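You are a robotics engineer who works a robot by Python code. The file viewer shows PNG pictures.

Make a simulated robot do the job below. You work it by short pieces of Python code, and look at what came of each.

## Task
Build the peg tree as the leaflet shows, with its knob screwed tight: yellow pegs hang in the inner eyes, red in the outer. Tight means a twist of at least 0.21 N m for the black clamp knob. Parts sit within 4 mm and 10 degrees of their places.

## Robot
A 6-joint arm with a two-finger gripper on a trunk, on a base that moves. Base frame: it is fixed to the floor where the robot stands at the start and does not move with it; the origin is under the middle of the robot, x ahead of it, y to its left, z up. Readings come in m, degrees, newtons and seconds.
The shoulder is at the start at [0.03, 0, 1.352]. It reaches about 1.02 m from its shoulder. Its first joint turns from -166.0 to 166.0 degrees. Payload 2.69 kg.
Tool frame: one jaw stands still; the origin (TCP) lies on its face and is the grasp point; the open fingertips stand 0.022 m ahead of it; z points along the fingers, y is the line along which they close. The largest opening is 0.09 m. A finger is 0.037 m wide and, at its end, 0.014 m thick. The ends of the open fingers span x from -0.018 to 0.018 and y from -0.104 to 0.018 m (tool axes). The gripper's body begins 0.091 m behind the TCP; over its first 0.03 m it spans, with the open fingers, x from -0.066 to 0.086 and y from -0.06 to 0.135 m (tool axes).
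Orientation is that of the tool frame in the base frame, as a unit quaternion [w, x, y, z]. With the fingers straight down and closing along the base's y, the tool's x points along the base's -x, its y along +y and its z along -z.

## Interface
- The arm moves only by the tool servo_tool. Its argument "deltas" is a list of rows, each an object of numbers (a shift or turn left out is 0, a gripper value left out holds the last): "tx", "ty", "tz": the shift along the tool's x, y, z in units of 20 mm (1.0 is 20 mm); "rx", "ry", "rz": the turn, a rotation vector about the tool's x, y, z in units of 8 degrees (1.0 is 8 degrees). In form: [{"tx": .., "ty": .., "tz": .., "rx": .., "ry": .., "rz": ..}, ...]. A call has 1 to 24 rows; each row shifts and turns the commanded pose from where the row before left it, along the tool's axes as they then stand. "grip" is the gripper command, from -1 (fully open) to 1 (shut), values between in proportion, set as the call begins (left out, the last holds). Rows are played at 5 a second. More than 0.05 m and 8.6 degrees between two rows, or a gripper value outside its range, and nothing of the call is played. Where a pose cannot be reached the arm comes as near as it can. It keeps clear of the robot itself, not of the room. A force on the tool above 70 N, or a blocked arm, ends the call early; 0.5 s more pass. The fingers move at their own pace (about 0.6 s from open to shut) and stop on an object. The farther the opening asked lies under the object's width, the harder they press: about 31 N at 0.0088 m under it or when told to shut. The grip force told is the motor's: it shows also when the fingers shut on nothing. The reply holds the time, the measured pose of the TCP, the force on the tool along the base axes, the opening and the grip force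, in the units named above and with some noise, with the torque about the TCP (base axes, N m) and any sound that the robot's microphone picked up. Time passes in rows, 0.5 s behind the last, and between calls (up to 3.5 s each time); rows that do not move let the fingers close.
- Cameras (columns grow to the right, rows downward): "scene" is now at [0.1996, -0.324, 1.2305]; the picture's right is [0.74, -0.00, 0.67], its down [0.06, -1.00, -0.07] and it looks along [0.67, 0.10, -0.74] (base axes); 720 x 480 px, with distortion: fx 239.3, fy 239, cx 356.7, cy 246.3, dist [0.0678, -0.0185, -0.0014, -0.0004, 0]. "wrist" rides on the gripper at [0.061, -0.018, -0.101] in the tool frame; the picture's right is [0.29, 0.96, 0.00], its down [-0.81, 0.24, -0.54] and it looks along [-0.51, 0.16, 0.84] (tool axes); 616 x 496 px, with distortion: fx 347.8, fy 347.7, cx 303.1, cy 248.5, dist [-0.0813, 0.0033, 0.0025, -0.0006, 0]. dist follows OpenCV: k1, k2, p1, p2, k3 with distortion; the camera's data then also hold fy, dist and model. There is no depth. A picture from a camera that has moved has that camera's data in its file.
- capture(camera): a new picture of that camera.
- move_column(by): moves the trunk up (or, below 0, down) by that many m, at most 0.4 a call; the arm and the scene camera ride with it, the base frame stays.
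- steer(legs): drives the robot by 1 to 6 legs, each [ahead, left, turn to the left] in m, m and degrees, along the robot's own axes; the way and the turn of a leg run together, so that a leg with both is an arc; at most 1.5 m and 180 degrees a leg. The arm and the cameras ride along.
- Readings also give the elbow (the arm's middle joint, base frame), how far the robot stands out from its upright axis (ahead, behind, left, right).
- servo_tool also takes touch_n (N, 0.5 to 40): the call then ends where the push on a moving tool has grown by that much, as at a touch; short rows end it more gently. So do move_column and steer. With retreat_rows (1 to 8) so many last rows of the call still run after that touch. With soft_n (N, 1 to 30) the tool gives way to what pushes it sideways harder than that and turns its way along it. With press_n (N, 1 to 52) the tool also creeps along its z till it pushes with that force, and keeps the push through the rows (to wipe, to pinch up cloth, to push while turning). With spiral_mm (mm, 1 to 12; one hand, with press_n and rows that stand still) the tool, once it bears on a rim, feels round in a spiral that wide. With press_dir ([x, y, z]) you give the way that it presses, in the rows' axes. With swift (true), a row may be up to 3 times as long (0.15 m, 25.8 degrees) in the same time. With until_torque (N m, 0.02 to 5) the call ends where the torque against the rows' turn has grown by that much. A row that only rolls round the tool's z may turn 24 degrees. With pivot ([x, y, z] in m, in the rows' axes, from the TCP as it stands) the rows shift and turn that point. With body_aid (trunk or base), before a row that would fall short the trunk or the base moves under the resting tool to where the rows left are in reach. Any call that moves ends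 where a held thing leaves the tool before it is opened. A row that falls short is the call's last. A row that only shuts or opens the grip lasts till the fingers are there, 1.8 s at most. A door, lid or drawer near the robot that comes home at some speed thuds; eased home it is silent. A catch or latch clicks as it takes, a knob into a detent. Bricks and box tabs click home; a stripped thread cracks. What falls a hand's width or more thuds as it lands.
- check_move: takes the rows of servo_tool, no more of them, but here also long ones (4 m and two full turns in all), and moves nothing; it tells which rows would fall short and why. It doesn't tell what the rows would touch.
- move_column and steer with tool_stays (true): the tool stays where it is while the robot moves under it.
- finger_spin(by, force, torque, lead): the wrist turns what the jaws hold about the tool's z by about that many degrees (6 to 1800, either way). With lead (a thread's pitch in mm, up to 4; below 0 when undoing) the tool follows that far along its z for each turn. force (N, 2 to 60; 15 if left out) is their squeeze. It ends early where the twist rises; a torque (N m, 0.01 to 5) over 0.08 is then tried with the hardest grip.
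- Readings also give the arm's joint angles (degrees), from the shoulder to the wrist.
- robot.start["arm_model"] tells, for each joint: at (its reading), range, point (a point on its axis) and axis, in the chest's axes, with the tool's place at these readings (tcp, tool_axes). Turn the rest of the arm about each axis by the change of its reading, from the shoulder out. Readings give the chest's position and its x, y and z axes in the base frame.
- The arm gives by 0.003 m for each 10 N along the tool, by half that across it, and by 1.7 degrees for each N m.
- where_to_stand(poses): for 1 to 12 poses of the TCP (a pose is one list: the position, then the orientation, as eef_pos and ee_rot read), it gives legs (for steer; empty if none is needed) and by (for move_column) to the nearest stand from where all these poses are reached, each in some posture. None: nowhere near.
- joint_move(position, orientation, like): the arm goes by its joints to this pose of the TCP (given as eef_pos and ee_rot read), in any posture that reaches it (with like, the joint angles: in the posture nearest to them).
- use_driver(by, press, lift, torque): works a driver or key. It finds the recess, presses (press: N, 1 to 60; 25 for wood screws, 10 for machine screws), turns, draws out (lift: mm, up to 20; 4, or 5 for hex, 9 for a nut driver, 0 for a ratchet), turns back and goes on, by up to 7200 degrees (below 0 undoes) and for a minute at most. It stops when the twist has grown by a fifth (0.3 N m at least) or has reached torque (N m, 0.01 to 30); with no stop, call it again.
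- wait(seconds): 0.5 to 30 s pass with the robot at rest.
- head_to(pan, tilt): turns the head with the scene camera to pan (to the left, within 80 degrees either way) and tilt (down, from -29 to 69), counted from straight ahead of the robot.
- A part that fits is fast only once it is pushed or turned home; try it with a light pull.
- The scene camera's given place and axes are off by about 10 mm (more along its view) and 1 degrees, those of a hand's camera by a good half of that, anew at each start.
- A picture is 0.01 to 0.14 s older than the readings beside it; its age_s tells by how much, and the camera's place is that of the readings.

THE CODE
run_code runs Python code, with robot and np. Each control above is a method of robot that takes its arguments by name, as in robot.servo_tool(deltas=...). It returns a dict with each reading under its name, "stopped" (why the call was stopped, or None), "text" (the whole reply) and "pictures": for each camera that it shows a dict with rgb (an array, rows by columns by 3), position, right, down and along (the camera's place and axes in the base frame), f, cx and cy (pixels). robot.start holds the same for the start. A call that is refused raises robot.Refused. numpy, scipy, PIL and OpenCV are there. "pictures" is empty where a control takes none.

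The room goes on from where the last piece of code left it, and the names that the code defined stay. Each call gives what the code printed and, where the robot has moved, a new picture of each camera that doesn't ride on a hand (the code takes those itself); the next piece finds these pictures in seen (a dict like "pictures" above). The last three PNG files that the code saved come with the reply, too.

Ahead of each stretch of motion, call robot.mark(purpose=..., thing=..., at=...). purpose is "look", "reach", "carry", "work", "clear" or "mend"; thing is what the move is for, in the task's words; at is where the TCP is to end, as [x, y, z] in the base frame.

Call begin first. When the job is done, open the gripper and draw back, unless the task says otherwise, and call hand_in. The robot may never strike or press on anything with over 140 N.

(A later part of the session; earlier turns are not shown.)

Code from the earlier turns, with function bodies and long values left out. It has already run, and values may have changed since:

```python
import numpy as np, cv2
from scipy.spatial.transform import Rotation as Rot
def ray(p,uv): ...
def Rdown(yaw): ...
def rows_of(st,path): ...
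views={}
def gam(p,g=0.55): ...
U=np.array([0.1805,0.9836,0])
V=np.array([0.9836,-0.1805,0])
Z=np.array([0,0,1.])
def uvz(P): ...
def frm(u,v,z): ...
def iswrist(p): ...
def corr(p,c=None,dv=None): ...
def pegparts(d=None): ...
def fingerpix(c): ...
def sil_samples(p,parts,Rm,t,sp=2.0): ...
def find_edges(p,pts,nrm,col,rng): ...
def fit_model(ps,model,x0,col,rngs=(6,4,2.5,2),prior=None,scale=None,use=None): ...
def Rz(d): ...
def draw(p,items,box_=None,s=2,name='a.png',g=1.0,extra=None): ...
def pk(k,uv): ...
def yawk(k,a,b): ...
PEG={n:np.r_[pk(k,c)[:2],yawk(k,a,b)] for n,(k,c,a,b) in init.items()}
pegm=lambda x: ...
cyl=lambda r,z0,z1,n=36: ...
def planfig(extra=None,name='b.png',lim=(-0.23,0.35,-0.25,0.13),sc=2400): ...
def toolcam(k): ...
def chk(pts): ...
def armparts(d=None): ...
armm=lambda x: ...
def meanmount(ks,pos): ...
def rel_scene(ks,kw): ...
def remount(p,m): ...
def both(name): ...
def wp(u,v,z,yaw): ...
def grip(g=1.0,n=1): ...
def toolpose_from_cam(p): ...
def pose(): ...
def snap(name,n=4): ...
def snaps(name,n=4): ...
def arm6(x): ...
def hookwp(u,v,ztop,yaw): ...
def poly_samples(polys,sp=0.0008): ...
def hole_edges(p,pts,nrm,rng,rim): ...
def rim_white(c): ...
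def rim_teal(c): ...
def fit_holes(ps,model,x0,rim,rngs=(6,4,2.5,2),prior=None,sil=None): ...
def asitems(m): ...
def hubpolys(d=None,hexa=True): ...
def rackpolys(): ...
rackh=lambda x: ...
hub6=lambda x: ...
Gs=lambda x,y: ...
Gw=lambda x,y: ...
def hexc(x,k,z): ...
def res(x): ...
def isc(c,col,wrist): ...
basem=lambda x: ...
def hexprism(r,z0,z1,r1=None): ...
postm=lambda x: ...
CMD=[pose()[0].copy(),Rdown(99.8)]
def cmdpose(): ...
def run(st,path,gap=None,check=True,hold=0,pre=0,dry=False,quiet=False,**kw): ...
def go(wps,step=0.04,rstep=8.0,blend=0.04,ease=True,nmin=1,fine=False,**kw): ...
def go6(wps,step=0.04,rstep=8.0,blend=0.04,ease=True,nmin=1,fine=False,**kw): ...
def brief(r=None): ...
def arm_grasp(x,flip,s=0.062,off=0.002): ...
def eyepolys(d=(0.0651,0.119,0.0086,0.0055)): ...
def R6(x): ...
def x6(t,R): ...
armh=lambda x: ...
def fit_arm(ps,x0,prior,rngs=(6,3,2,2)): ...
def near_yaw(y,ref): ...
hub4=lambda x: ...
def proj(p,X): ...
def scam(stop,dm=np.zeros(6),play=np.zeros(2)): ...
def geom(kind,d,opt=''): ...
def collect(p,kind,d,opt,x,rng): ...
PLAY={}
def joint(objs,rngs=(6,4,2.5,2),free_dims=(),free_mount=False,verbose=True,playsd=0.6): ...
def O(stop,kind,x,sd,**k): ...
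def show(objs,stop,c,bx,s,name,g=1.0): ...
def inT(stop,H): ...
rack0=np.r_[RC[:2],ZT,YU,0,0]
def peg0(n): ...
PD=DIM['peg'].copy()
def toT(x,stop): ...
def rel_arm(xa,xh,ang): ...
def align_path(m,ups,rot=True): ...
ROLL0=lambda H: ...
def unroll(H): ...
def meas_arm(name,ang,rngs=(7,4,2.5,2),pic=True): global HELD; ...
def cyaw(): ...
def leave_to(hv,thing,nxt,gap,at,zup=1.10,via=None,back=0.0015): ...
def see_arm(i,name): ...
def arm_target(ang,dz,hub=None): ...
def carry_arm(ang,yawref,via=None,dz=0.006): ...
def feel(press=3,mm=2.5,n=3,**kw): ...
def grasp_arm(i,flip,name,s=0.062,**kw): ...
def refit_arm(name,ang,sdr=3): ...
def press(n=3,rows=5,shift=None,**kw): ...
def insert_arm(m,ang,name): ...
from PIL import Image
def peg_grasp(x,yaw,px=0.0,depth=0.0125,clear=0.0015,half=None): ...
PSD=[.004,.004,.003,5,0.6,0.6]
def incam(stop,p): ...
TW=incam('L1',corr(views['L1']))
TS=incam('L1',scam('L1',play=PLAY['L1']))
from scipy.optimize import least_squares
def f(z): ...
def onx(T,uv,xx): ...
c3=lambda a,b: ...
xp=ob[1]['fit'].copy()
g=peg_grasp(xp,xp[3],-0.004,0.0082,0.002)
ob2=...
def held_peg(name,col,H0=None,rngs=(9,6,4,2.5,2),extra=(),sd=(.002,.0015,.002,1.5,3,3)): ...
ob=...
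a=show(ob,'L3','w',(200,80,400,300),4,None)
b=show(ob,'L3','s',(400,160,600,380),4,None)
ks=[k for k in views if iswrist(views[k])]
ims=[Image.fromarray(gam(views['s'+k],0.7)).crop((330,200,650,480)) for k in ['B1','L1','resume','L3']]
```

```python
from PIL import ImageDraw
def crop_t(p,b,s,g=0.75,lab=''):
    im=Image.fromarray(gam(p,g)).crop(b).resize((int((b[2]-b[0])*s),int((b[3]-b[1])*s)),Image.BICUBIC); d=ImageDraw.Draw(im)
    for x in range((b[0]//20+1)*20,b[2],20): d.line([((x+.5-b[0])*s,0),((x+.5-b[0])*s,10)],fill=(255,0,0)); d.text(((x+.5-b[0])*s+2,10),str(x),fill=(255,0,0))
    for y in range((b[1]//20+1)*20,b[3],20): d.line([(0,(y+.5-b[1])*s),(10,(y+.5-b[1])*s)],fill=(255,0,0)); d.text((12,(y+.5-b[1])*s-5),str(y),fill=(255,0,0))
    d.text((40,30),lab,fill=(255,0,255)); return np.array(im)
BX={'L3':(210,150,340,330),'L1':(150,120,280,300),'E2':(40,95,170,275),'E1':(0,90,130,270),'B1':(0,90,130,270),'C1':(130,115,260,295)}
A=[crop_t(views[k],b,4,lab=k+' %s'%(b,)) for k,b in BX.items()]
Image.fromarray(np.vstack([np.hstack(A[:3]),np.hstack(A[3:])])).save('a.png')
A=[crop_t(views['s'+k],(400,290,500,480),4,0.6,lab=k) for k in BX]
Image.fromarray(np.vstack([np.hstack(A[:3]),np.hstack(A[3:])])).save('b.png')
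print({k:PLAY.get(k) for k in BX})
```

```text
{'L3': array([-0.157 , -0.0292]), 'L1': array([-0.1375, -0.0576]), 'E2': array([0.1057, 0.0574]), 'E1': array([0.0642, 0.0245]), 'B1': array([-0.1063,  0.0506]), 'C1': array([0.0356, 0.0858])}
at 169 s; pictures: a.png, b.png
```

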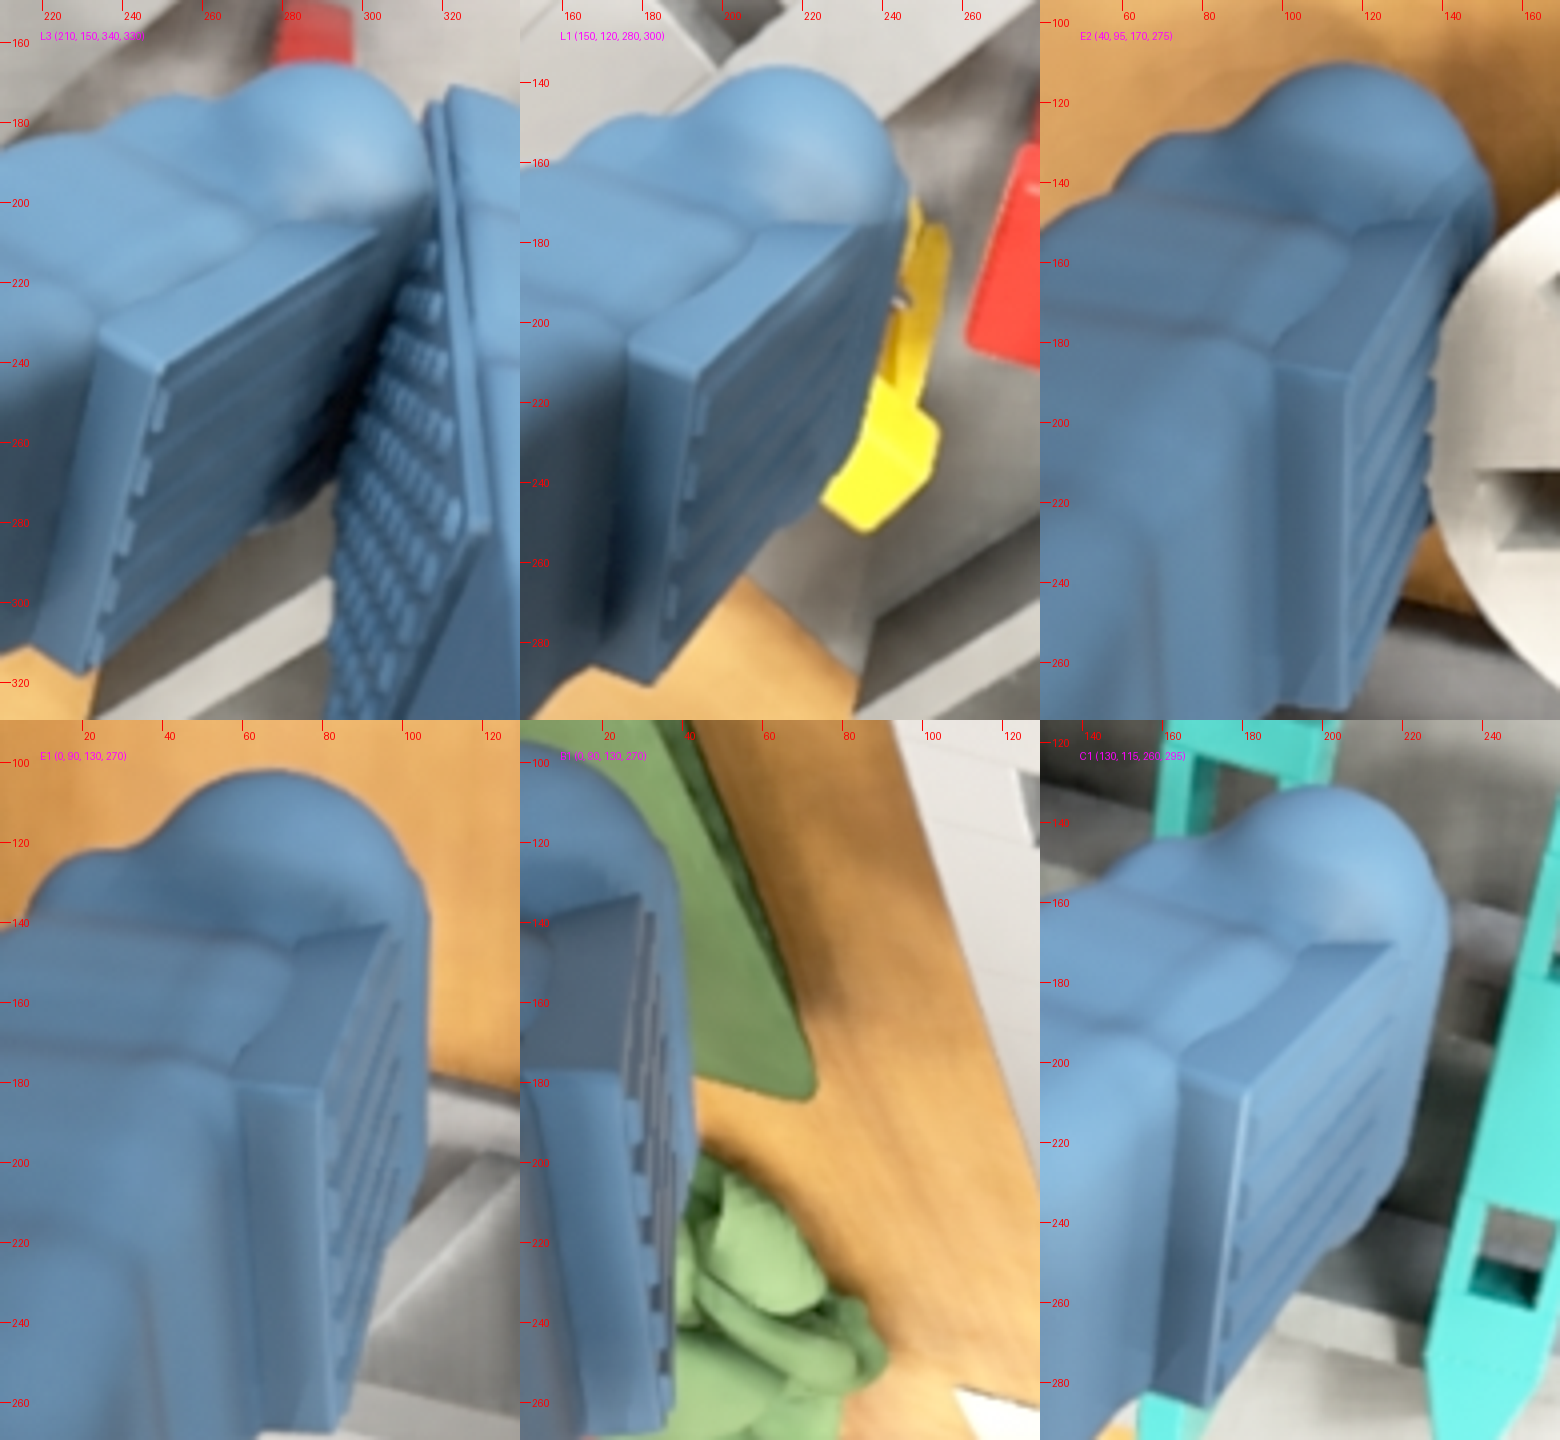

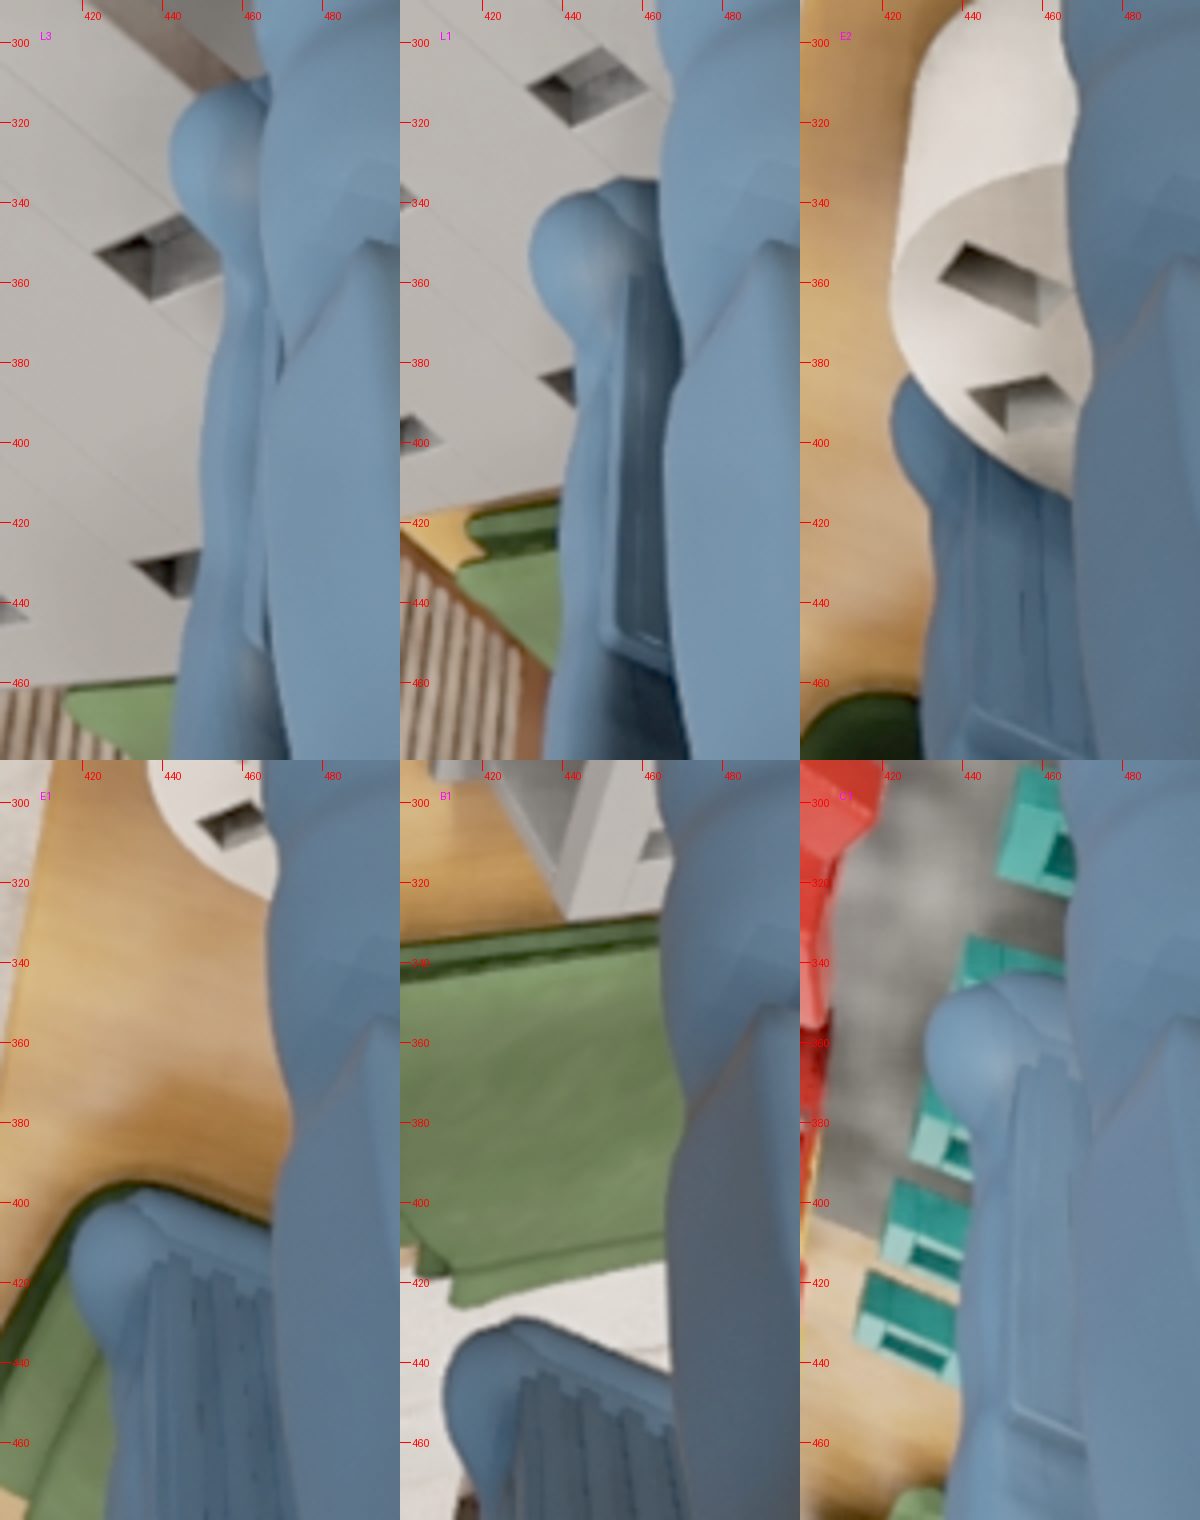

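```python
KS=list(BX); tw={k:(520*(i%3),720*(i//3)) for i,k in enumerate(KS)}; ts={k:(400*(i%3),760*(i//3)) for i,k in enumerate(KS)}
fw={'L3':dict(P1=(160,368),P2=(84,678),P3=(378,232),S=[(250,83),(310,61),(370,78),(410,120)]),
'L1':dict(P1=(695,373),P2=(651,688),P3=(861,226),S=[(710,90),(780,65),(840,83),(885,130)],B=[(908,190),(880,335)]),
'E2':dict(P1=(1350,375),P2=(1345,710),P3=(1452,220),S=[(1270,92),(1345,62),(1410,83),(1460,135)]),
'E1':dict(P1=(320,1090),P2=(333,1434),P3=(387,925),S=[(190,803),(275,768),(345,790),(398,845)],B=[(431,930),(427,1140)]),
'B1':dict(P1=(618,1072),P2=(664,1428),P3=(640,895),S=[(570,760),(620,795),(650,833)],B=[(680,910),(696,1140)]),
'C1':dict(P1=(1247,1095),P2=(1210,1410),P3=(1396,942),S=[(1250,812),(1320,785),(1380,803),(1425,850)],B=[(1447,950),(1412,1150)])}
fs={'L1':dict(P1=(610,635),P3=(626,272),S=[(529,255),(540,213),(580,191),(540,300)],B=[(630,178),(655,181)]),'E2':dict(P1=(970,706),S=[(889,425),(897,392),(900,468)]),
'E1':dict(P3=(148,1262),S=[(70,1262),(85,1222),(120,1203),(82,1310)],B=[(160,1191),(270,1228)]),'B1':dict(P3=(520,1378),S=[(444,1385),(458,1345),(490,1326),(455,1440)],B=[(535,1321),(668,1378)]),
'C1':dict(P1=(1011,1404),P3=(1015,1068),S=[(925,1045),(938,1003),(975,983),(938,1090)]),'L3':dict(S=[(169,155),(180,108),(215,85),(185,205)])}
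OBS=[]
for k in KS:
    for T,F,off,b in ((incam(k,corr(views[k])),fw[k],tw[k],BX[k]),(incam(k,scam(k,play=PLAY[k])),fs[k],ts[k],(400,290))):
        for n,v in F.items():
            for q in (v if n in 'SB' else [v]):
                p,d=ray(T,(b[0]+(q[0]-off[0])/4-.5,b[1]+(q[1]-off[1])/4-.5)); OBS.append((KS.index(k),n,p,d/np.linalg.norm(d)))
def jr(P,piv,a): c,s_=np.cos(a),np.sin(a); y,z=P[1]-piv[0],P[2]-piv[1]; return np.array([P[0],piv[0]+c*y-s_*z,piv[1]+s_*y+c*z])
def f(z):
    piv=z[:2]; ang=np.r_[0,z[2:7]]; Pt=dict(P1=z[7:10],P2=np.r_[z[10],z[8:10]],P3=np.r_[z[7],z[11:13]],S=z[13:16],B=np.r_[0,z[17:19]]); o=[]
    for i,n,p,d in OBS:
        v=jr(Pt[n],piv,ang[i])-p
        if n=='S': o.append(np.linalg.norm(v-(v@d)*d)-z[16])
        elif n=='B': m=np.cross(d,[1,0,0]); o.append(abs(v@m)/np.linalg.norm(m)-z[19])
        else: o+=list(v-(v@d)*d)
    return np.array(o)*1000
z0=np.r_[-0.03,-0.09,0.23,0.55,0.7,0.9,0.3,0.014,-0.018,-0.03,-0.014,-0.003,0,0.013,-0.01,0.005,0.008,-0.007,0.008,0.007]
r=least_squares(f,z0,x_scale=np.r_[.01,.01,[.1]*5,[.01]*13],loss='soft_l1',f_scale=0.3); z=r.x; JZ=z.copy()
print('rms',np.sqrt((r.fun**2).mean())); print('pivot',z[:2],'ang',np.degrees(z[2:7]),[views[k]['gap'] for k in KS]); print('P1',z[7:10],z[10],'P3',z[11:13],'S',z[13:17],'bar',z[17:20])
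gs=np.array([views[k]['gap'] for k in KS]); an=np.r_[0,z[2:7]]; o_=np.argsort(gs); jang=lambda g:np.interp(g,gs[o_],an[o_])
for g_ in (0,0.0136,0.018,0.0237,0.032,0.04,0.058,0.07,0.09):
    a=jang(g_); print(g_,round(np.degrees(a),1),'P1',jr(z[7:10],z[:2],a)[1:],'P3',jr(np.r_[0,z[11:13]],z[:2],a)[1:],'S',jr(z[13:16],z[:2],a)[1:],'bar',jr(np.r_[0,z[17:19]],z[:2],a)[1:])
```

```text
rms 0.21310487400777336
pivot [-0.0475 -0.0834] ang [16.8546 37.1399 46.036  58.1046 20.1806] [0.0004, 0.0237, 0.0577, 0.072, 0.0901, 0.03]
P1 [ 0.0139 -0.0173 -0.0348] -0.012925020768748375 P3 [-0.0037 -0.0079] S [ 0.0139 -0.0088  0.0005  0.0089] bar [-0.0064  0.0009  0.0085]
0 0.0 P1 [-0.0173 -0.0348] P3 [-0.0037 -0.0079] S [-0.0088  0.0005] bar [-0.0064  0.0009]
0.0136 9.5 P1 [-0.0258 -0.0304] P3 [-0.0169 -0.0016] S [-0.0233  0.0057] bar [-0.021   0.0065]
0.018 12.7 P1 [-0.0288 -0.0293] P3 [-0.0214 -0.0001] S [-0.0282  0.0069] bar [-0.026   0.0079]
0.0237 16.9 P1 [-0.0327 -0.0281] P3 [-0.0275  0.0016] S [-0.0348  0.0081] bar [-0.0326  0.0092]
0.032 21.4 P1 [-0.0371 -0.0271] P3 [-0.0343  0.0029] S [-0.0421  0.0088] bar [-0.04  0.01]
0.04 26.3 P1 [-0.042  -0.0264] P3 [-0.0417  0.0037] S [-0.05    0.0089] bar [-0.048   0.0103]
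0.058 37.3 P1 [-0.053  -0.0264] P3 [-0.0585  0.0032] S [-0.0676  0.0067] bar [-0.0659  0.0085]
0.07 44.8 P1 [-0.0603 -0.0276] P3 [-0.0696  0.001 ] S [-0.0791  0.0034] bar [-0.0777  0.0053]
0.09 58.0 P1 [-0.0728 -0.032 ] P3 [-0.0884 -0.0063] S [-0.0982 -0.0062] bar [-0.0972 -0.004 ]
at 169 s; pictures: none, as the robot has not moved
```

```python
for px in [(355,297),(325,318),(290,335),(260,355),(200,372),(130,410),(60,455),(2,490)]:
    print('mov outer',px,[onx(TW,(px[0]/2,px[1]/2),xx)[1:].round(4) for xx in (0.012,0.016,0.0185)])
for px in [(335,575),(265,635),(200,720),(160,790)]:
    print('mov inner',px,[onx(TW,(px[0]/2,px[1]/2),xx)[1:].round(4) for xx in (-0.012,-0.016)])
for px in [(500,257),(530,262),(565,268)]:
    p,d=ray(TS,px); print('fixed tip tangent',[ (round(y,4),round(p[2]+d[2]*(y-p[1])/d[1],4)) for y in (0.002,0.008,0.012,0.015,0.018)])
for px in [(530,292),(540,362)]:
    p,d=ray(TS,px); print('fixed step',[ (round(y,4),round(p[2]+d[2]*(y-p[1])/d[1],4)) for y in (0.015,0.018,0.021,0.025,0.03)])
Image.fromarray(crop_t(views['L1'],(270,150,400,400),5)).save('a.png')
```

```text
mov outer (355, 297) [array([-0.0505,  0.0167]), array([-0.0477,  0.0062]), array([-0.046 , -0.0003])]
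mov outer (325, 318) [array([-0.0515,  0.0039]), array([-0.0486, -0.0054]), array([-0.0469, -0.0112])]
mov outer (290, 335) [array([-0.0535, -0.0058]), array([-0.0505, -0.0143]), array([-0.0486, -0.0196])]
mov outer (260, 355) [array([-0.0543, -0.0147]), array([-0.0512, -0.0224]), array([-0.0493, -0.0273])]
mov outer (200, 372) [array([-0.0585, -0.0236]), array([-0.0551, -0.0306]), array([-0.0529, -0.035 ])]
mov outer (130, 410) [array([-0.0606, -0.0361]), array([-0.0569, -0.042 ]), array([-0.0547, -0.0457])]
mov outer (60, 455) [array([-0.0616, -0.0471]), array([-0.0579, -0.0521]), array([-0.0556, -0.0553])]
mov outer (2, 490) [array([-0.0626, -0.0543]), array([-0.0588, -0.0587]), array([-0.0565, -0.0615])]
mov inner (335, 575) [array([-0.0368, -0.0289]), array([-0.0379, -0.0245])]
mov inner (265, 635) [array([-0.0414, -0.0426]), array([-0.0427, -0.0391])]
mov inner (200, 720) [array([-0.0431, -0.0567]), array([-0.0445, -0.0539])]
mov inner (160, 790) [array([-0.0431, -0.0657]), array([-0.0445, -0.0634])]
fixed tip tangent [(0.002, np.float64(0.044)), (0.008, np.float64(0.0335)), (0.012, np.float64(0.0265)), (0.015, np.float64(0.0212)), (0.018, np.float64(0.0159))]
fixed tip tangent [(0.002, np.float64(0.0444)), (0.008, np.float64(0.0339)), (0.012, np.float64(0.0268)), (0.015, np.float64(0.0215)), (0.018, np.float64(0.0163))]
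fixed tip tangent [(0.002, np.float64(0.0447)), (0.008, np.float64(0.0341)), (0.012, np.float64(0.0271)), (0.015, np.float64(0.0218)), (0.018, np.float64(0.0165))]
fixed step [(0.015, np.float64(0.0024)), (0.018, np.float64(-0.0018)), (0.021, np.float64(-0.006)), (0.025, np.float64(-0.0116)), (0.03, np.float64(-0.0186))]
fixed step [(0.015, np.float64(-0.0245)), (0.018, np.float64(-0.0272)), (0.021, np.float64(-0.0299)), (0.025, np.float64(-0.0335)), (0.03, np.float64(-0.038))]
at 169 s; pictures: a.png
```

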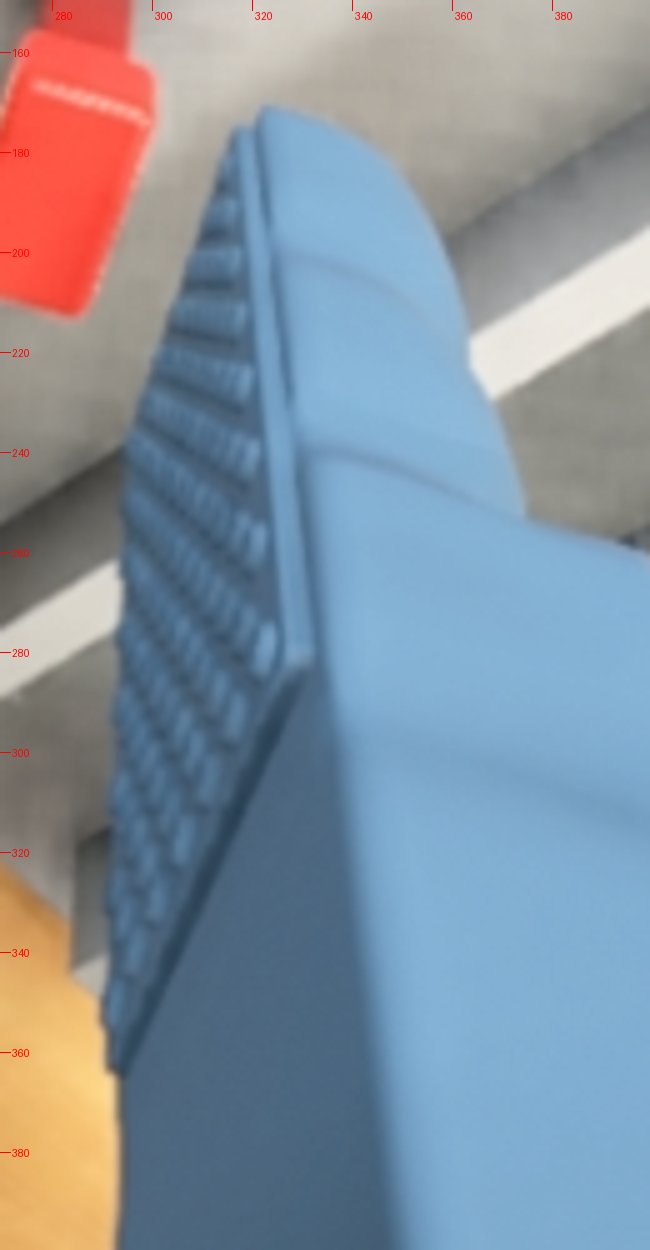

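```python
JP=JZ[:2]; JB=JZ[17:20]
jang=lambda g:np.radians(np.interp(g,[0.0004,0.0237,0.03,0.0577,0.072,0.0901],[0,16.6,20.4,37.1,46.0,58.1]))
def jrot(P,a):
    c,s_=np.cos(a),np.sin(a); Q=P.copy(); y,z=P[:,1]-JP[0],P[:,2]-JP[1]; Q[:,1]=JP[0]+c*y-s_*z; Q[:,2]=JP[1]+s_*y+c*z; return Q
def extrude(prof,w,ds=0.002):
    prof=np.array(prof); o=[]
    for a,b in zip(prof,np.roll(prof,-1,0)):
        n=max(2,int(np.linalg.norm(b-a)/ds)+1)
        for q in np.linspace(a,b,n): o+=[(x,*q) for x in np.linspace(-w,w,int(2*w/0.003)+1)]
    m=np.zeros((400,400),np.uint8); cv2.fillPoly(m,[((prof+0.2)*1000).astype(np.int32)],1)
    for j,i in zip(*np.nonzero(m[::3,::3])): o+=[(s_*w,i*0.003-0.2,j*0.003-0.2) for s_ in (-1,1)]
    return np.array(o)
FIX=extrude([(0.0005,0.022),(0.011,0.022),(0.015,0.018),(0.016,0.0),(0.018,-0.004),(0.018,-0.028),(0.024,-0.030),(0.025,-0.091),(0.002,-0.091),(0.0005,-0.04)],0.0185)
bc=jrot(np.array([[0,*JB[:2]]]),jang(0.0237))[0]
arc=[(bc[1]+JB[2]*np.sin(a),bc[2]+JB[2]*np.cos(a)) for a in np.radians(np.arange(110,-61,-17))]
MOV=extrude(arc+[(-0.046,0.009),(-0.050,0.003),(-0.0505,-0.010),(-0.053,-0.022),(-0.057,-0.036),(-0.060,-0.06),(-0.062,-0.083),(-0.040,-0.083),(-0.042,-0.042),(-0.037,-0.028),(-0.0327,-0.028),(-0.0275,0.0016)],0.017)
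MOV=jrot(MOV,-jang(0.0237))
ii=np.arange(260)+.5; ph=np.arccos(1-2*ii/260); th=np.pi*(1+5**.5)*ii; SPH=np.c_[np.cos(th)*np.sin(ph),np.sin(th)*np.sin(ph),np.cos(ph)]
MOV=np.vstack([MOV]+[SPH*JZ[16]+[s_*JZ[13],JZ[14],JZ[15]] for s_ in (-1,1)])
def hand(gap,zmin=-0.1):
    P=np.vstack([FIX,jrot(MOV,jang(gap))]); return P[P[:,2]>zmin]
def sdbox(P,b):
    c,R,h=b; q=np.abs((P-c)@R)-h; return np.linalg.norm(np.maximum(q,0),axis=1)+np.minimum(q.max(1),0)
RU=np.c_[U,-V,Z]
def ubox(u0,u1,v0,v1,z0,z1): return (frm((u0+u1)/2,(v0+v1)/2,(z0+z1)/2),RU,np.array([u1-u0,v1-v0,z1-z0])/2)
ZP=0.8870; ZT=0.8775
FIXED={'plate':ubox(-0.106,0.106,-0.085,0.085,ZT-0.0105,ZT),'wallf':ubox(-0.106,0.106,-0.085,-0.0775,0.8,ZT),'wallb':ubox(-0.106,0.106,0.0775,0.085,0.8,ZT),'rail1':ubox(0.196,0.205,-0.21,0.09,0.8,0.8385),'rail2':ubox(0.258,0.267,-0.21,0.09,0.8,0.8385)}
def pegboxes(x,zt=ZP): return [(np.array([x[0],x[1],zt-PD[2]/2]),Rz(x[2]),np.array([PD[0],PD[1],PD[2]/2])),(np.array([x[0],x[1],zt-PD[3]/2]),Rz(x[2]),np.array([PD[4],PD[5],PD[3]/2]))]
def obstacles(left):
    o=[(k,b) for k,b in FIXED.items()]
    for n in left: o+=[(n,b) for b in pegboxes(PEG[n])]
    return o
def clearance(P,obs):
    c=P.mean(0); r=np.linalg.norm(P-c,axis=1).max(); out={}
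    for k,b in obs:
        if sdbox(c[None],b)[0]<r+0.015: out[k]=min(out.get(k,1),sdbox(P,b).min())
    return out
def Rg(yaw,tilt): return Rdown(yaw)@Rot.from_euler('y',tilt,degrees=True).as_matrix()
def gpose(x,side,tilt,px,d,clear=0.0015,zt=ZP):
    """side 0,180: across the thickness; 90,270: along the head. The bar passes d under the head's top, at tool x=px"""
    half=PD[1] if side%180==0 else PD[0]; R=Rg(x[2]+side,tilt); bz=jrot(np.array([[0,*JB[:2]]]),jang(2*half))[0,2]
    return np.array([x[0],x[1],zt-d])-R@np.array([px,0.0005-clear-half,bz]),R,2*half
def search(n,left,pre=0.0055,top=4,tilts=(0,10,-10,20,-20)):
    res=[]; obs=obstacles([k for k in left if k!=n])
    for side in (0,90,180,270):
        best=None
        H=hand((2*PD[1] if side%180==0 else 2*PD[0])+pre,-0.03)
        for tilt in tilts:
            for px in (0,0.004,-0.004,0.008,-0.008,0.011,-0.011):
                for d in (0.005,0.0035):
                    t,R,wd=gpose(PEG[n],side,tilt,px,d); c=clearance(H@R.T+t,obs); m=min(c.values()) if c else 0.02
                    sc=min(m,0.005)-abs(tilt)*0.00008-abs(px)*0.12-(0.005-d)*0.5
                    if best is None or sc>best[0]: best=(sc,side,tilt,px,d,m,{k:round(v*1000,1) for k,v in c.items() if v<0.008})
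        res.append(best)
    for b in sorted(res,key=lambda b:-b[0])[:top]: print('  ',n,'yaw %.0f'%((PEG[n][2]+b[1]+180)%360-180),'side,tilt,px,d',b[1:5],b[6])
    return res
for n in ['R6']: search(n,list(PEG))
left=[k for k in PEG if k!='R6']
for n in left: search(n,left,top=3)
```

```text
R6 yaw -66 side,tilt,px,d (270, 0, -0.011, 0.005) {'plate': np.float64(1.4), 'Y5': np.float64(0.9)}
   R6 yaw 24 side,tilt,px,d (0, 20, -0.004, 0.0035) {'plate': np.float64(1.1), 'Y5': np.float64(3.0)}
   R6 yaw -156 side,tilt,px,d (180, 0, -0.004, 0.005) {'plate': np.float64(-0.9), 'Y5': np.float64(-1.3)}
   R6 yaw 114 side,tilt,px,d (90, 0, 0.011, 0.005) {'plate': np.float64(4.5), 'Y5': np.float64(-3.2)}
   Y1 yaw -7 side,tilt,px,d (0, 0, 0, 0.005) {}
   Y1 yaw 173 side,tilt,px,d (180, 0, 0, 0.005) {}
   Y1 yaw -97 side,tilt,px,d (270, 0, 0, 0.005) {}
   Y2 yaw -1 side,tilt,px,d (0, 0, -0.004, 0.005) {'plate': np.float64(7.6), 'wallf': np.float64(7.6)}
   Y2 yaw 179 side,tilt,px,d (180, -20, 0, 0.005) {'plate': np.float64(7.1), 'wallf': np.float64(7.1), 'R3': np.float64(5.1)}
   Y2 yaw -91 side,tilt,px,d (270, 0, -0.011, 0.005) {'plate': np.float64(0.7), 'wallf': np.float64(0.7), 'R3': np.float64(4.9)}
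   Y3 yaw -57 side,tilt,px,d (0, 0, -0.008, 0.005) {'R4': np.float64(4.9)}
   Y3 yaw 123 side,tilt,px,d (180, 0, 0.011, 0.005) {'R4': np.float64(3.7)}
   Y3 yaw -147 side,tilt,px,d (270, 0, 0.011, 0.005) {'R4': np.float64(-1.5), 'R5': np.float64(-0.4)}
   Y4 yaw -16 side,tilt,px,d (0, 0, -0.011, 0.005) {'plate': np.float64(0.2), 'wallf': np.float64(0.2), 'R4': np.float64(2.3), 'R5': np.float64(5.9)}
   Y4 yaw 164 side,tilt,px,d (180, 0, 0.011, 0.005) {'plate': np.float64(-1.8), 'wallf': np.float64(-1.8), 'R4': np.float64(-1.4)}
   Y4 yaw 74 side,tilt,px,d (90, 0, 0, 0.0035) {'plate': np.float64(-3.2), 'wallf': np.float64(-0.2), 'R4': np.float64(3.3)}
   Y5 yaw -93 side,tilt,px,d (180, 0, -0.011, 0.005) {'Y6': np.float64(0.2)}
   Y5 yaw 177 side,tilt,px,d (90, 0, -0.004, 0.005) {'plate': np.float64(-0.8), 'Y6': np.float64(-0.6)}
   Y5 yaw -3 side,tilt,px,d (270, 0, 0, 0.0035) {'plate': np.float64(-2.0), 'Y6': np.float64(0.9)}
   Y6 yaw 85 side,tilt,px,d (90, 0, 0.004, 0.005) {'plate': np.float64(0.7), 'wallb': np.float64(3.2), 'Y5': np.float64(-1.4)}
   Y6 yaw -5 side,tilt,px,d (0, 0, 0, 0.0035) {'plate': np.float64(-3.8), 'wallb': np.float64(-2.6)}
   Y6 yaw 175 side,tilt,px,d (180, 0, 0, 0.005) {'plate': np.float64(-5.1), 'wallb': np.float64(-3.2), 'Y5': np.float64(4.6)}
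   R1 yaw -37 side,tilt,px,d (270, 0, -0.004, 0.005) {'R2': np.float64(7.2)}
   R1 yaw 143 side,tilt,px,d (90, 0, 0.004, 0.005) {'R2': np.float64(4.8)}
   R1 yaw -127 side,tilt,px,d (180, 0, 0.011, 0.005) {'R2': np.float64(5.9)}
   R2 yaw 1 side,tilt,px,d (0, 0, 0, 0.005) {}
   R2 yaw -179 side,tilt,px,d (180, 0, 0, 0.005) {}
   R2 yaw 91 side,tilt,px,d (90, 0, -0.004, 0.005) {'plate': np.float64(5.3), 'wallf': np.float64(5.3), 'R1': np.float64(0.8)}
   R3 yaw 100 side,tilt,px,d (0, 0, 0, 0.005) {}
   R3 yaw -170 side,tilt,px,d (90, 0, 0, 0.005) {}
   R3 yaw -80 side,tilt,px,d (180, 0, 0.004, 0.005) {'Y1': np.float64(6.0)}
   R4 yaw 166 side,tilt,px,d (90, 0, -0.008, 0.005) {'Y4': np.float64(-0.0), 'R5': np.float64(-2.1)}
   R4 yaw 76 side,tilt,px,d (0, 0, 0.008, 0.005) {'Y3': np.float64(-3.5), 'Y4': np.float64(-1.8)}
   R4 yaw -104 side,tilt,px,d (180, 0, 0, 0.005) {'Y3': np.float64(-5.7), 'Y4': np.float64(2.7), 'R5': np.float64(0.8)}
   R5 yaw -117 side,tilt,px,d (270, 0, 0.004, 0.005) {'Y3': np.float64(6.6)}
   R5 yaw 63 side,tilt,px,d (90, 0, -0.004, 0.005) {'Y4': np.float64(4.9)}
   R5 yaw -27 side,tilt,px,d (0, 0, -0.004, 0.005) {'Y3': np.float64(0.1), 'R4': np.float64(-0.8)}
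at 169 s; pictures: none, as the robot has not moved
```

```python
obs=obstacles([k for k in PEG if k!='R6']); H=hand(0.0136+0.005,-0.03)
for tilt in (15,20,25,30):
    for px in (0,-0.003,-0.006,-0.009):
        o=[]
        for d in (0.0035,0.005):
            t,R,wd=gpose(PEG['R6'],0,tilt,px,d,0.002); o.append({k:round(float(v)*1000,1) for k,v in clearance(H@R.T+t,obs).items() if v<0.008})
        print(tilt,px,o)
t,R,wd=gpose(PEG['R6'],0,20,-0.004,0.004); print(t,R)
print(robot.check_move(deltas=rows_of(pose(),[(t+[0,0,0.02],R),(t,R)]))['text'])
```

```text
15 0 [{'plate': 0.4, 'Y5': -0.3}, {'plate': -0.5, 'Y5': -0.3}]
15 -0.003 [{'plate': 0.6, 'Y5': 2.2}, {'plate': -0.4, 'Y5': 2.2}]
15 -0.006 [{'plate': 0.5, 'Y5': 4.8}, {'plate': -0.2, 'Y5': 4.8}]
15 -0.009 [{'plate': 0.5, 'Y5': 7.5}, {'plate': -0.2, 'Y5': 7.5}]
20 0 [{'plate': 1.6, 'Y5': 0.0}, {'plate': 0.2, 'Y5': 0.0}]
20 -0.003 [{'plate': 1.6, 'Y5': 2.5}, {'plate': 0.5, 'Y5': 2.5}]
20 -0.006 [{'plate': 1.6, 'Y5': 5.1}, {'plate': 0.4, 'Y5': 5.1}]
20 -0.009 [{'plate': 1.6, 'Y5': 7.7}, {'plate': 0.4, 'Y5': 7.7}]
25 0 [{'plate': 2.3, 'Y5': 0.4}, {'plate': 1.2, 'Y5': 0.0}]
25 -0.003 [{'plate': 2.3, 'Y5': 2.9}, {'plate': 1.2, 'Y5': 2.4}]
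25 -0.006 [{'plate': 2.3, 'Y5': 5.3}, {'plate': 1.3, 'Y5': 5.1}]
25 -0.009 [{'plate': 2.3, 'Y5': 7.8}, {'plate': 1.3, 'Y5': 7.8}]
30 0 [{'plate': 2.5, 'Y5': -0.2}, {'plate': 1.7, 'Y5': -0.3}]
30 -0.003 [{'plate': 2.5, 'Y5': 2.1}, {'plate': 1.7, 'Y5': 1.3}]
30 -0.006 [{'plate': 2.5, 'Y5': 4.7}, {'plate': 1.7, 'Y5': 4.0}]
30 -0.009 [{'plate': 2.5, 'Y5': 7.6}, {'plate': 1.7, 'Y5': 6.9}]
[ 0.6965 -0.4654  0.8904] [[-0.8562 -0.4121 -0.3116]
 [-0.3872  0.9112 -0.1409]
 [ 0.342   0.     -0.9397]]
every row is in reach
at 169 s; pictures: scene
```

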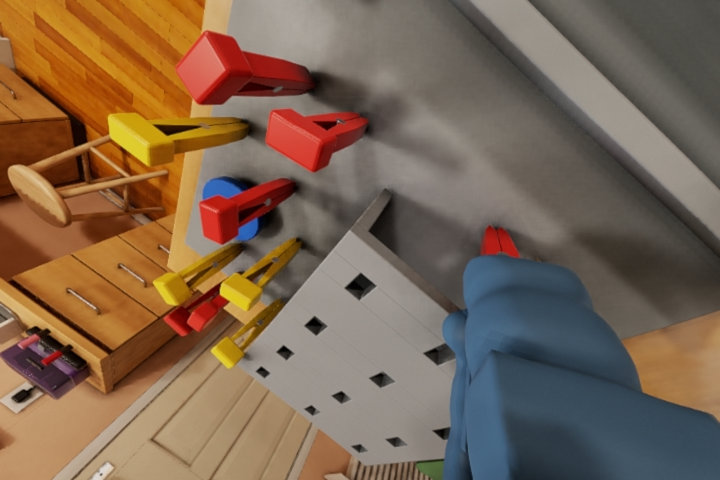

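```python
xr=ob[0]['fit']; PEG['R6']=np.r_[xr[:2],PEG['R6'][2]]
t,R,wd=gpose(PEG['R6'],0,22,-0.006,0.0038,0.002)
p0,R0=pose()
robot.mark(purpose='mend',thing='red peg in the way of the knob (jaw shut over its head; grip deeper)',at=[float(v) for v in t])
go6([(p0+R0[:,1]*0.001+[0,0,0.007],CMD[1])],fine=True)
go6([(t+[0,0,0.02],R)],gap=0.019,step=0.01,rstep=7)
def look_pegs(name,lst,rack=True,rngs=(9,6,4,2.5,2),verbose=True):
    both(name)
    ob=[O(name,'peg',np.r_[PEG[n][:2],ZP,PEG[n][2],0,0],[.003,.003,.002,4,0.5,0.5],opt=n[0].lower(),name=n,cams=c) for n,c in lst]
    if rack: ob.append(O(name,'rack',rack0,[.004,.004,.004,1,0.4,0.4],name='rack'))
    joint(ob,rngs=rngs,verbose=False); PLAY['last']=PLAY[name]
    for o in ob: print('  ',o['name'],uvz(o['fit'][:3]),o['fit'][3:].round(1),'tool',toT(o['fit'],name)[0],o['q'])
    return ob
ob=look_pegs('L4',[('R6','ws'),('R2','ws'),('Y5','w')])
show(ob,'L4','w',None,2,'w.png');
```

```text
t169.8 [ 0.6937 -0.4652  0.9085] yaw 24.3 lean [ 0.02 -0.08] F [0.1, -0.6, -0.6] T [0.0, 0.0, 0.0] gap 0.0004 gf 23.0 J1,6,7 [25.6, 27.0, -50.1]
   vs target [0.3 1.2 0.3] cam-cmd [-1.2  0.4  0.4] [-0.06 -0.01 -0.05] eef-cmd [-1.2  0.5  0.4] rows 1
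t171.2 [ 0.6949 -0.4648  0.9116] yaw 24.3 lean [-19.55  -8.73] F [-0.5, 0.3, 0.0] T [0.05, 0.0, -0.02] gap 0.0187 gf 0.1 J1,6,7 [19.1, 51.7, -29.3]
   vs target [0.3 1.3 0.2] cam-cmd [0.3 1.3 0.2] [ 0.09 -0.02 -0.08] eef-cmd [ 2.  -0.2 -0.7] rows 5
   R6 [ 0.1321 -0.0115  0.8876] [23.7 -0.3  0.1] tool [-0.0108 -0.0087  0.0216] [('w', 61, 0.15), ('s', 31, 0.42)]
   R2 [ 0.1279 -0.1243  0.8871] [ 0.8 -0.1  0.1] tool [0.0776 0.0515 0.0578] [('w', 73, 0.23), ('s', 88, 0.16)]
   Y5 [0.1345 0.0255 0.8869] [86.9  0.2 -0.1] tool [-0.0406 -0.0276  0.0103] [('w', 37, 0.24)]
   rack [-0.0003 -0.0009  0.8783] [79.8  0.  -0.1] tool [ 0.0471 -0.124   0.0547] [('w', 144, 0.54), ('s', 467, 0.22)]
at 171 s; pictures: scene, w.png
```

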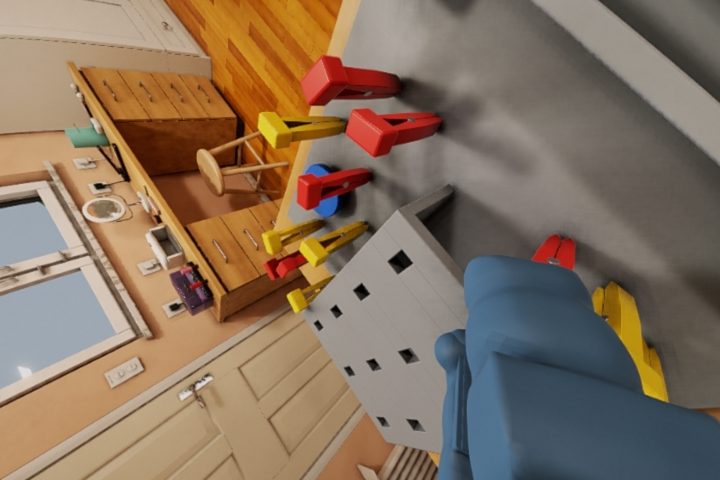

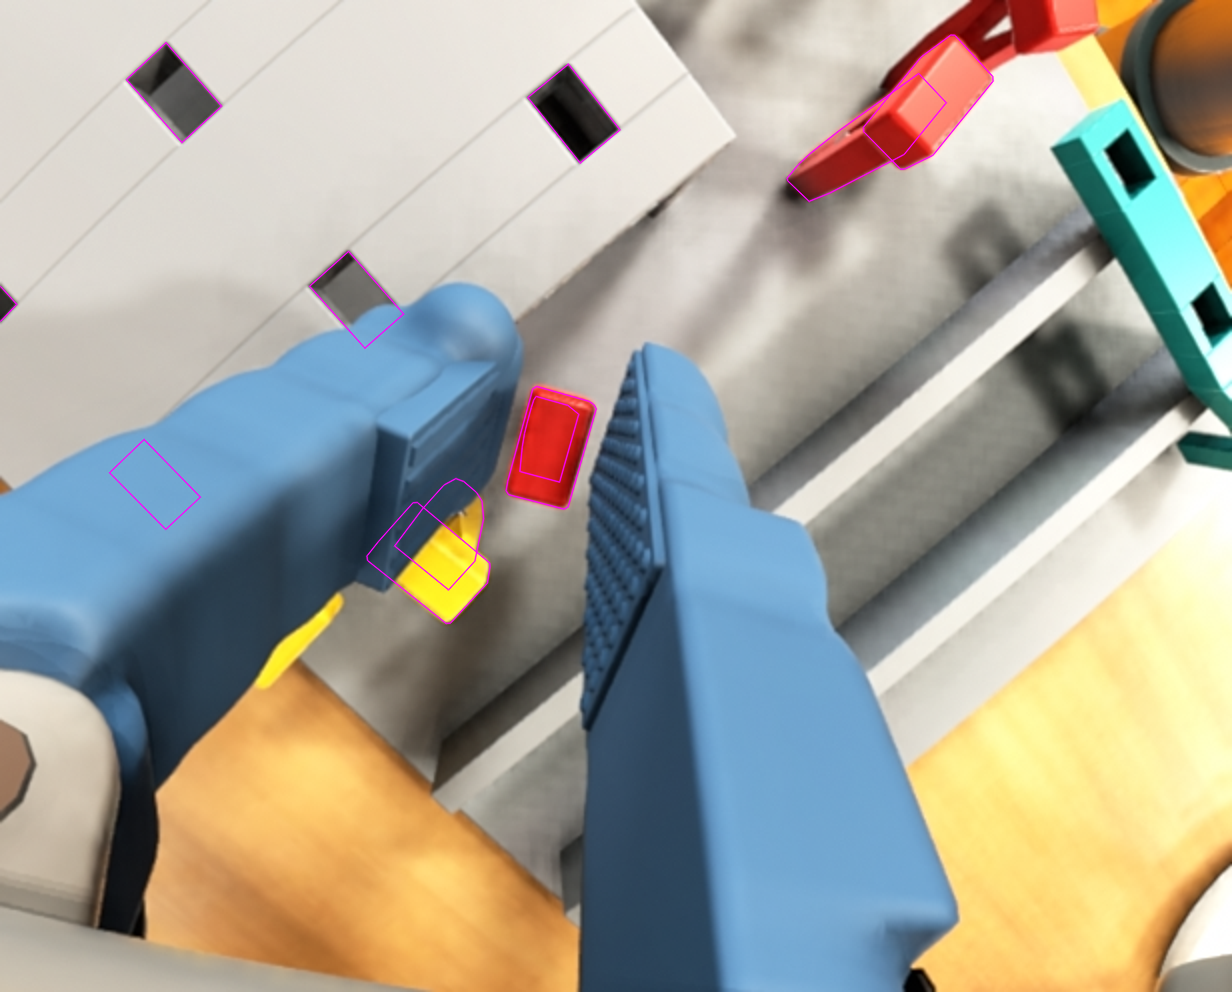

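```python
xp=ob[0]['fit']; t,R,wd=gpose([xp[0],xp[1],24.0],0,22,-0.006,0.0038,0.002,zt=xp[2])
robot.mark(purpose='reach',thing='red peg in the way of the knob',at=[float(v) for v in t])
r=go6([(t,R)],step=0.008,fine=True,touch_n=2.5)
ob=look_pegs('L5',[('R6','ws'),('R2','ws'),('Y5','w')])
H5=toT(ob[0]['fit'],'L5')
if not r['stopped']:
    grip(1.0)
    HP,ob=held_peg('L6','r',(H5[0]*[1,0,1]+[0,-0.0063,0],H5[1]),extra=[O('L6','rack',rack0,[.004,.004,.004,1,0.4,0.4],name='rack')])
    print(ob[0]['fit'])
    a=show(ob,'L6','w',(180,80,380,300),4,None); b=show(ob,'L6','s',(420,160,620,380),4,None); Image.fromarray(np.hstack([a,b])).save('a.png')
```

```text
t172.6 [ 0.693  -0.4645  0.8914] yaw 24.3 lean [-19.57  -8.68] F [0.6, -0.2, 0.0] T [0.0, -0.02, -0.02] gap 0.0187 gf 0.1 J1,6,7 [19.2, 50.2, -28.6]
   vs target [-1.   1.1 -0.6] cam-cmd [-0.8  2.1 -0.5] [ 0.14 -0.    0.25] eef-cmd [ 0.5  0.4 -1.9] rows 4
   R6 [ 0.1328 -0.0123  0.8872] [23.9 -0.3  0.2] tool [-0.0045 -0.0087  0.0027] [('w', 72, 0.24), ('s', 21, 0.48)]
   R2 [ 0.1286 -0.1251  0.8871] [ 0.6 -0.1  0.1] tool [0.0839 0.0515 0.0385] [('w', 86, 0.24), ('s', 103, 0.24)]
   Y5 [0.1351 0.0245 0.8868] [86.7  0.1  0. ] tool [-0.0341 -0.0276 -0.0089] [('w', 60, 0.2)]
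   rack [ 0.0004 -0.0019  0.8778] [79.8 -0.1 -0. ] tool [ 0.0534 -0.124   0.0358] [('w', 141, 0.52), ('s', 480, 0.25)]
t173.2 [ 0.6955 -0.4669  0.8916] yaw 24.4 lean [-19.51  -8.61] F [-0.5, -0.5, 1.0] T [0.02, 0.02, -0.05] gap 0.0129 gf 30.5 J1,6,7 [19.2, 50.3, -28.8]
    ['mean force: [0.36, 0.4, 0.06]']
   head in tool [-0.0044 -0.0062  0.0022] tip [-0.0346 -0.0087  0.0752] lean [21.86  1.76] yaw 0.26 [('w', 61, 0.3), ('s', 22, 0.4)]
[ 0.701  -0.4712  0.8879 24.5142 -0.5864 -1.5738]
at 173 s; pictures: scene, a.png
```

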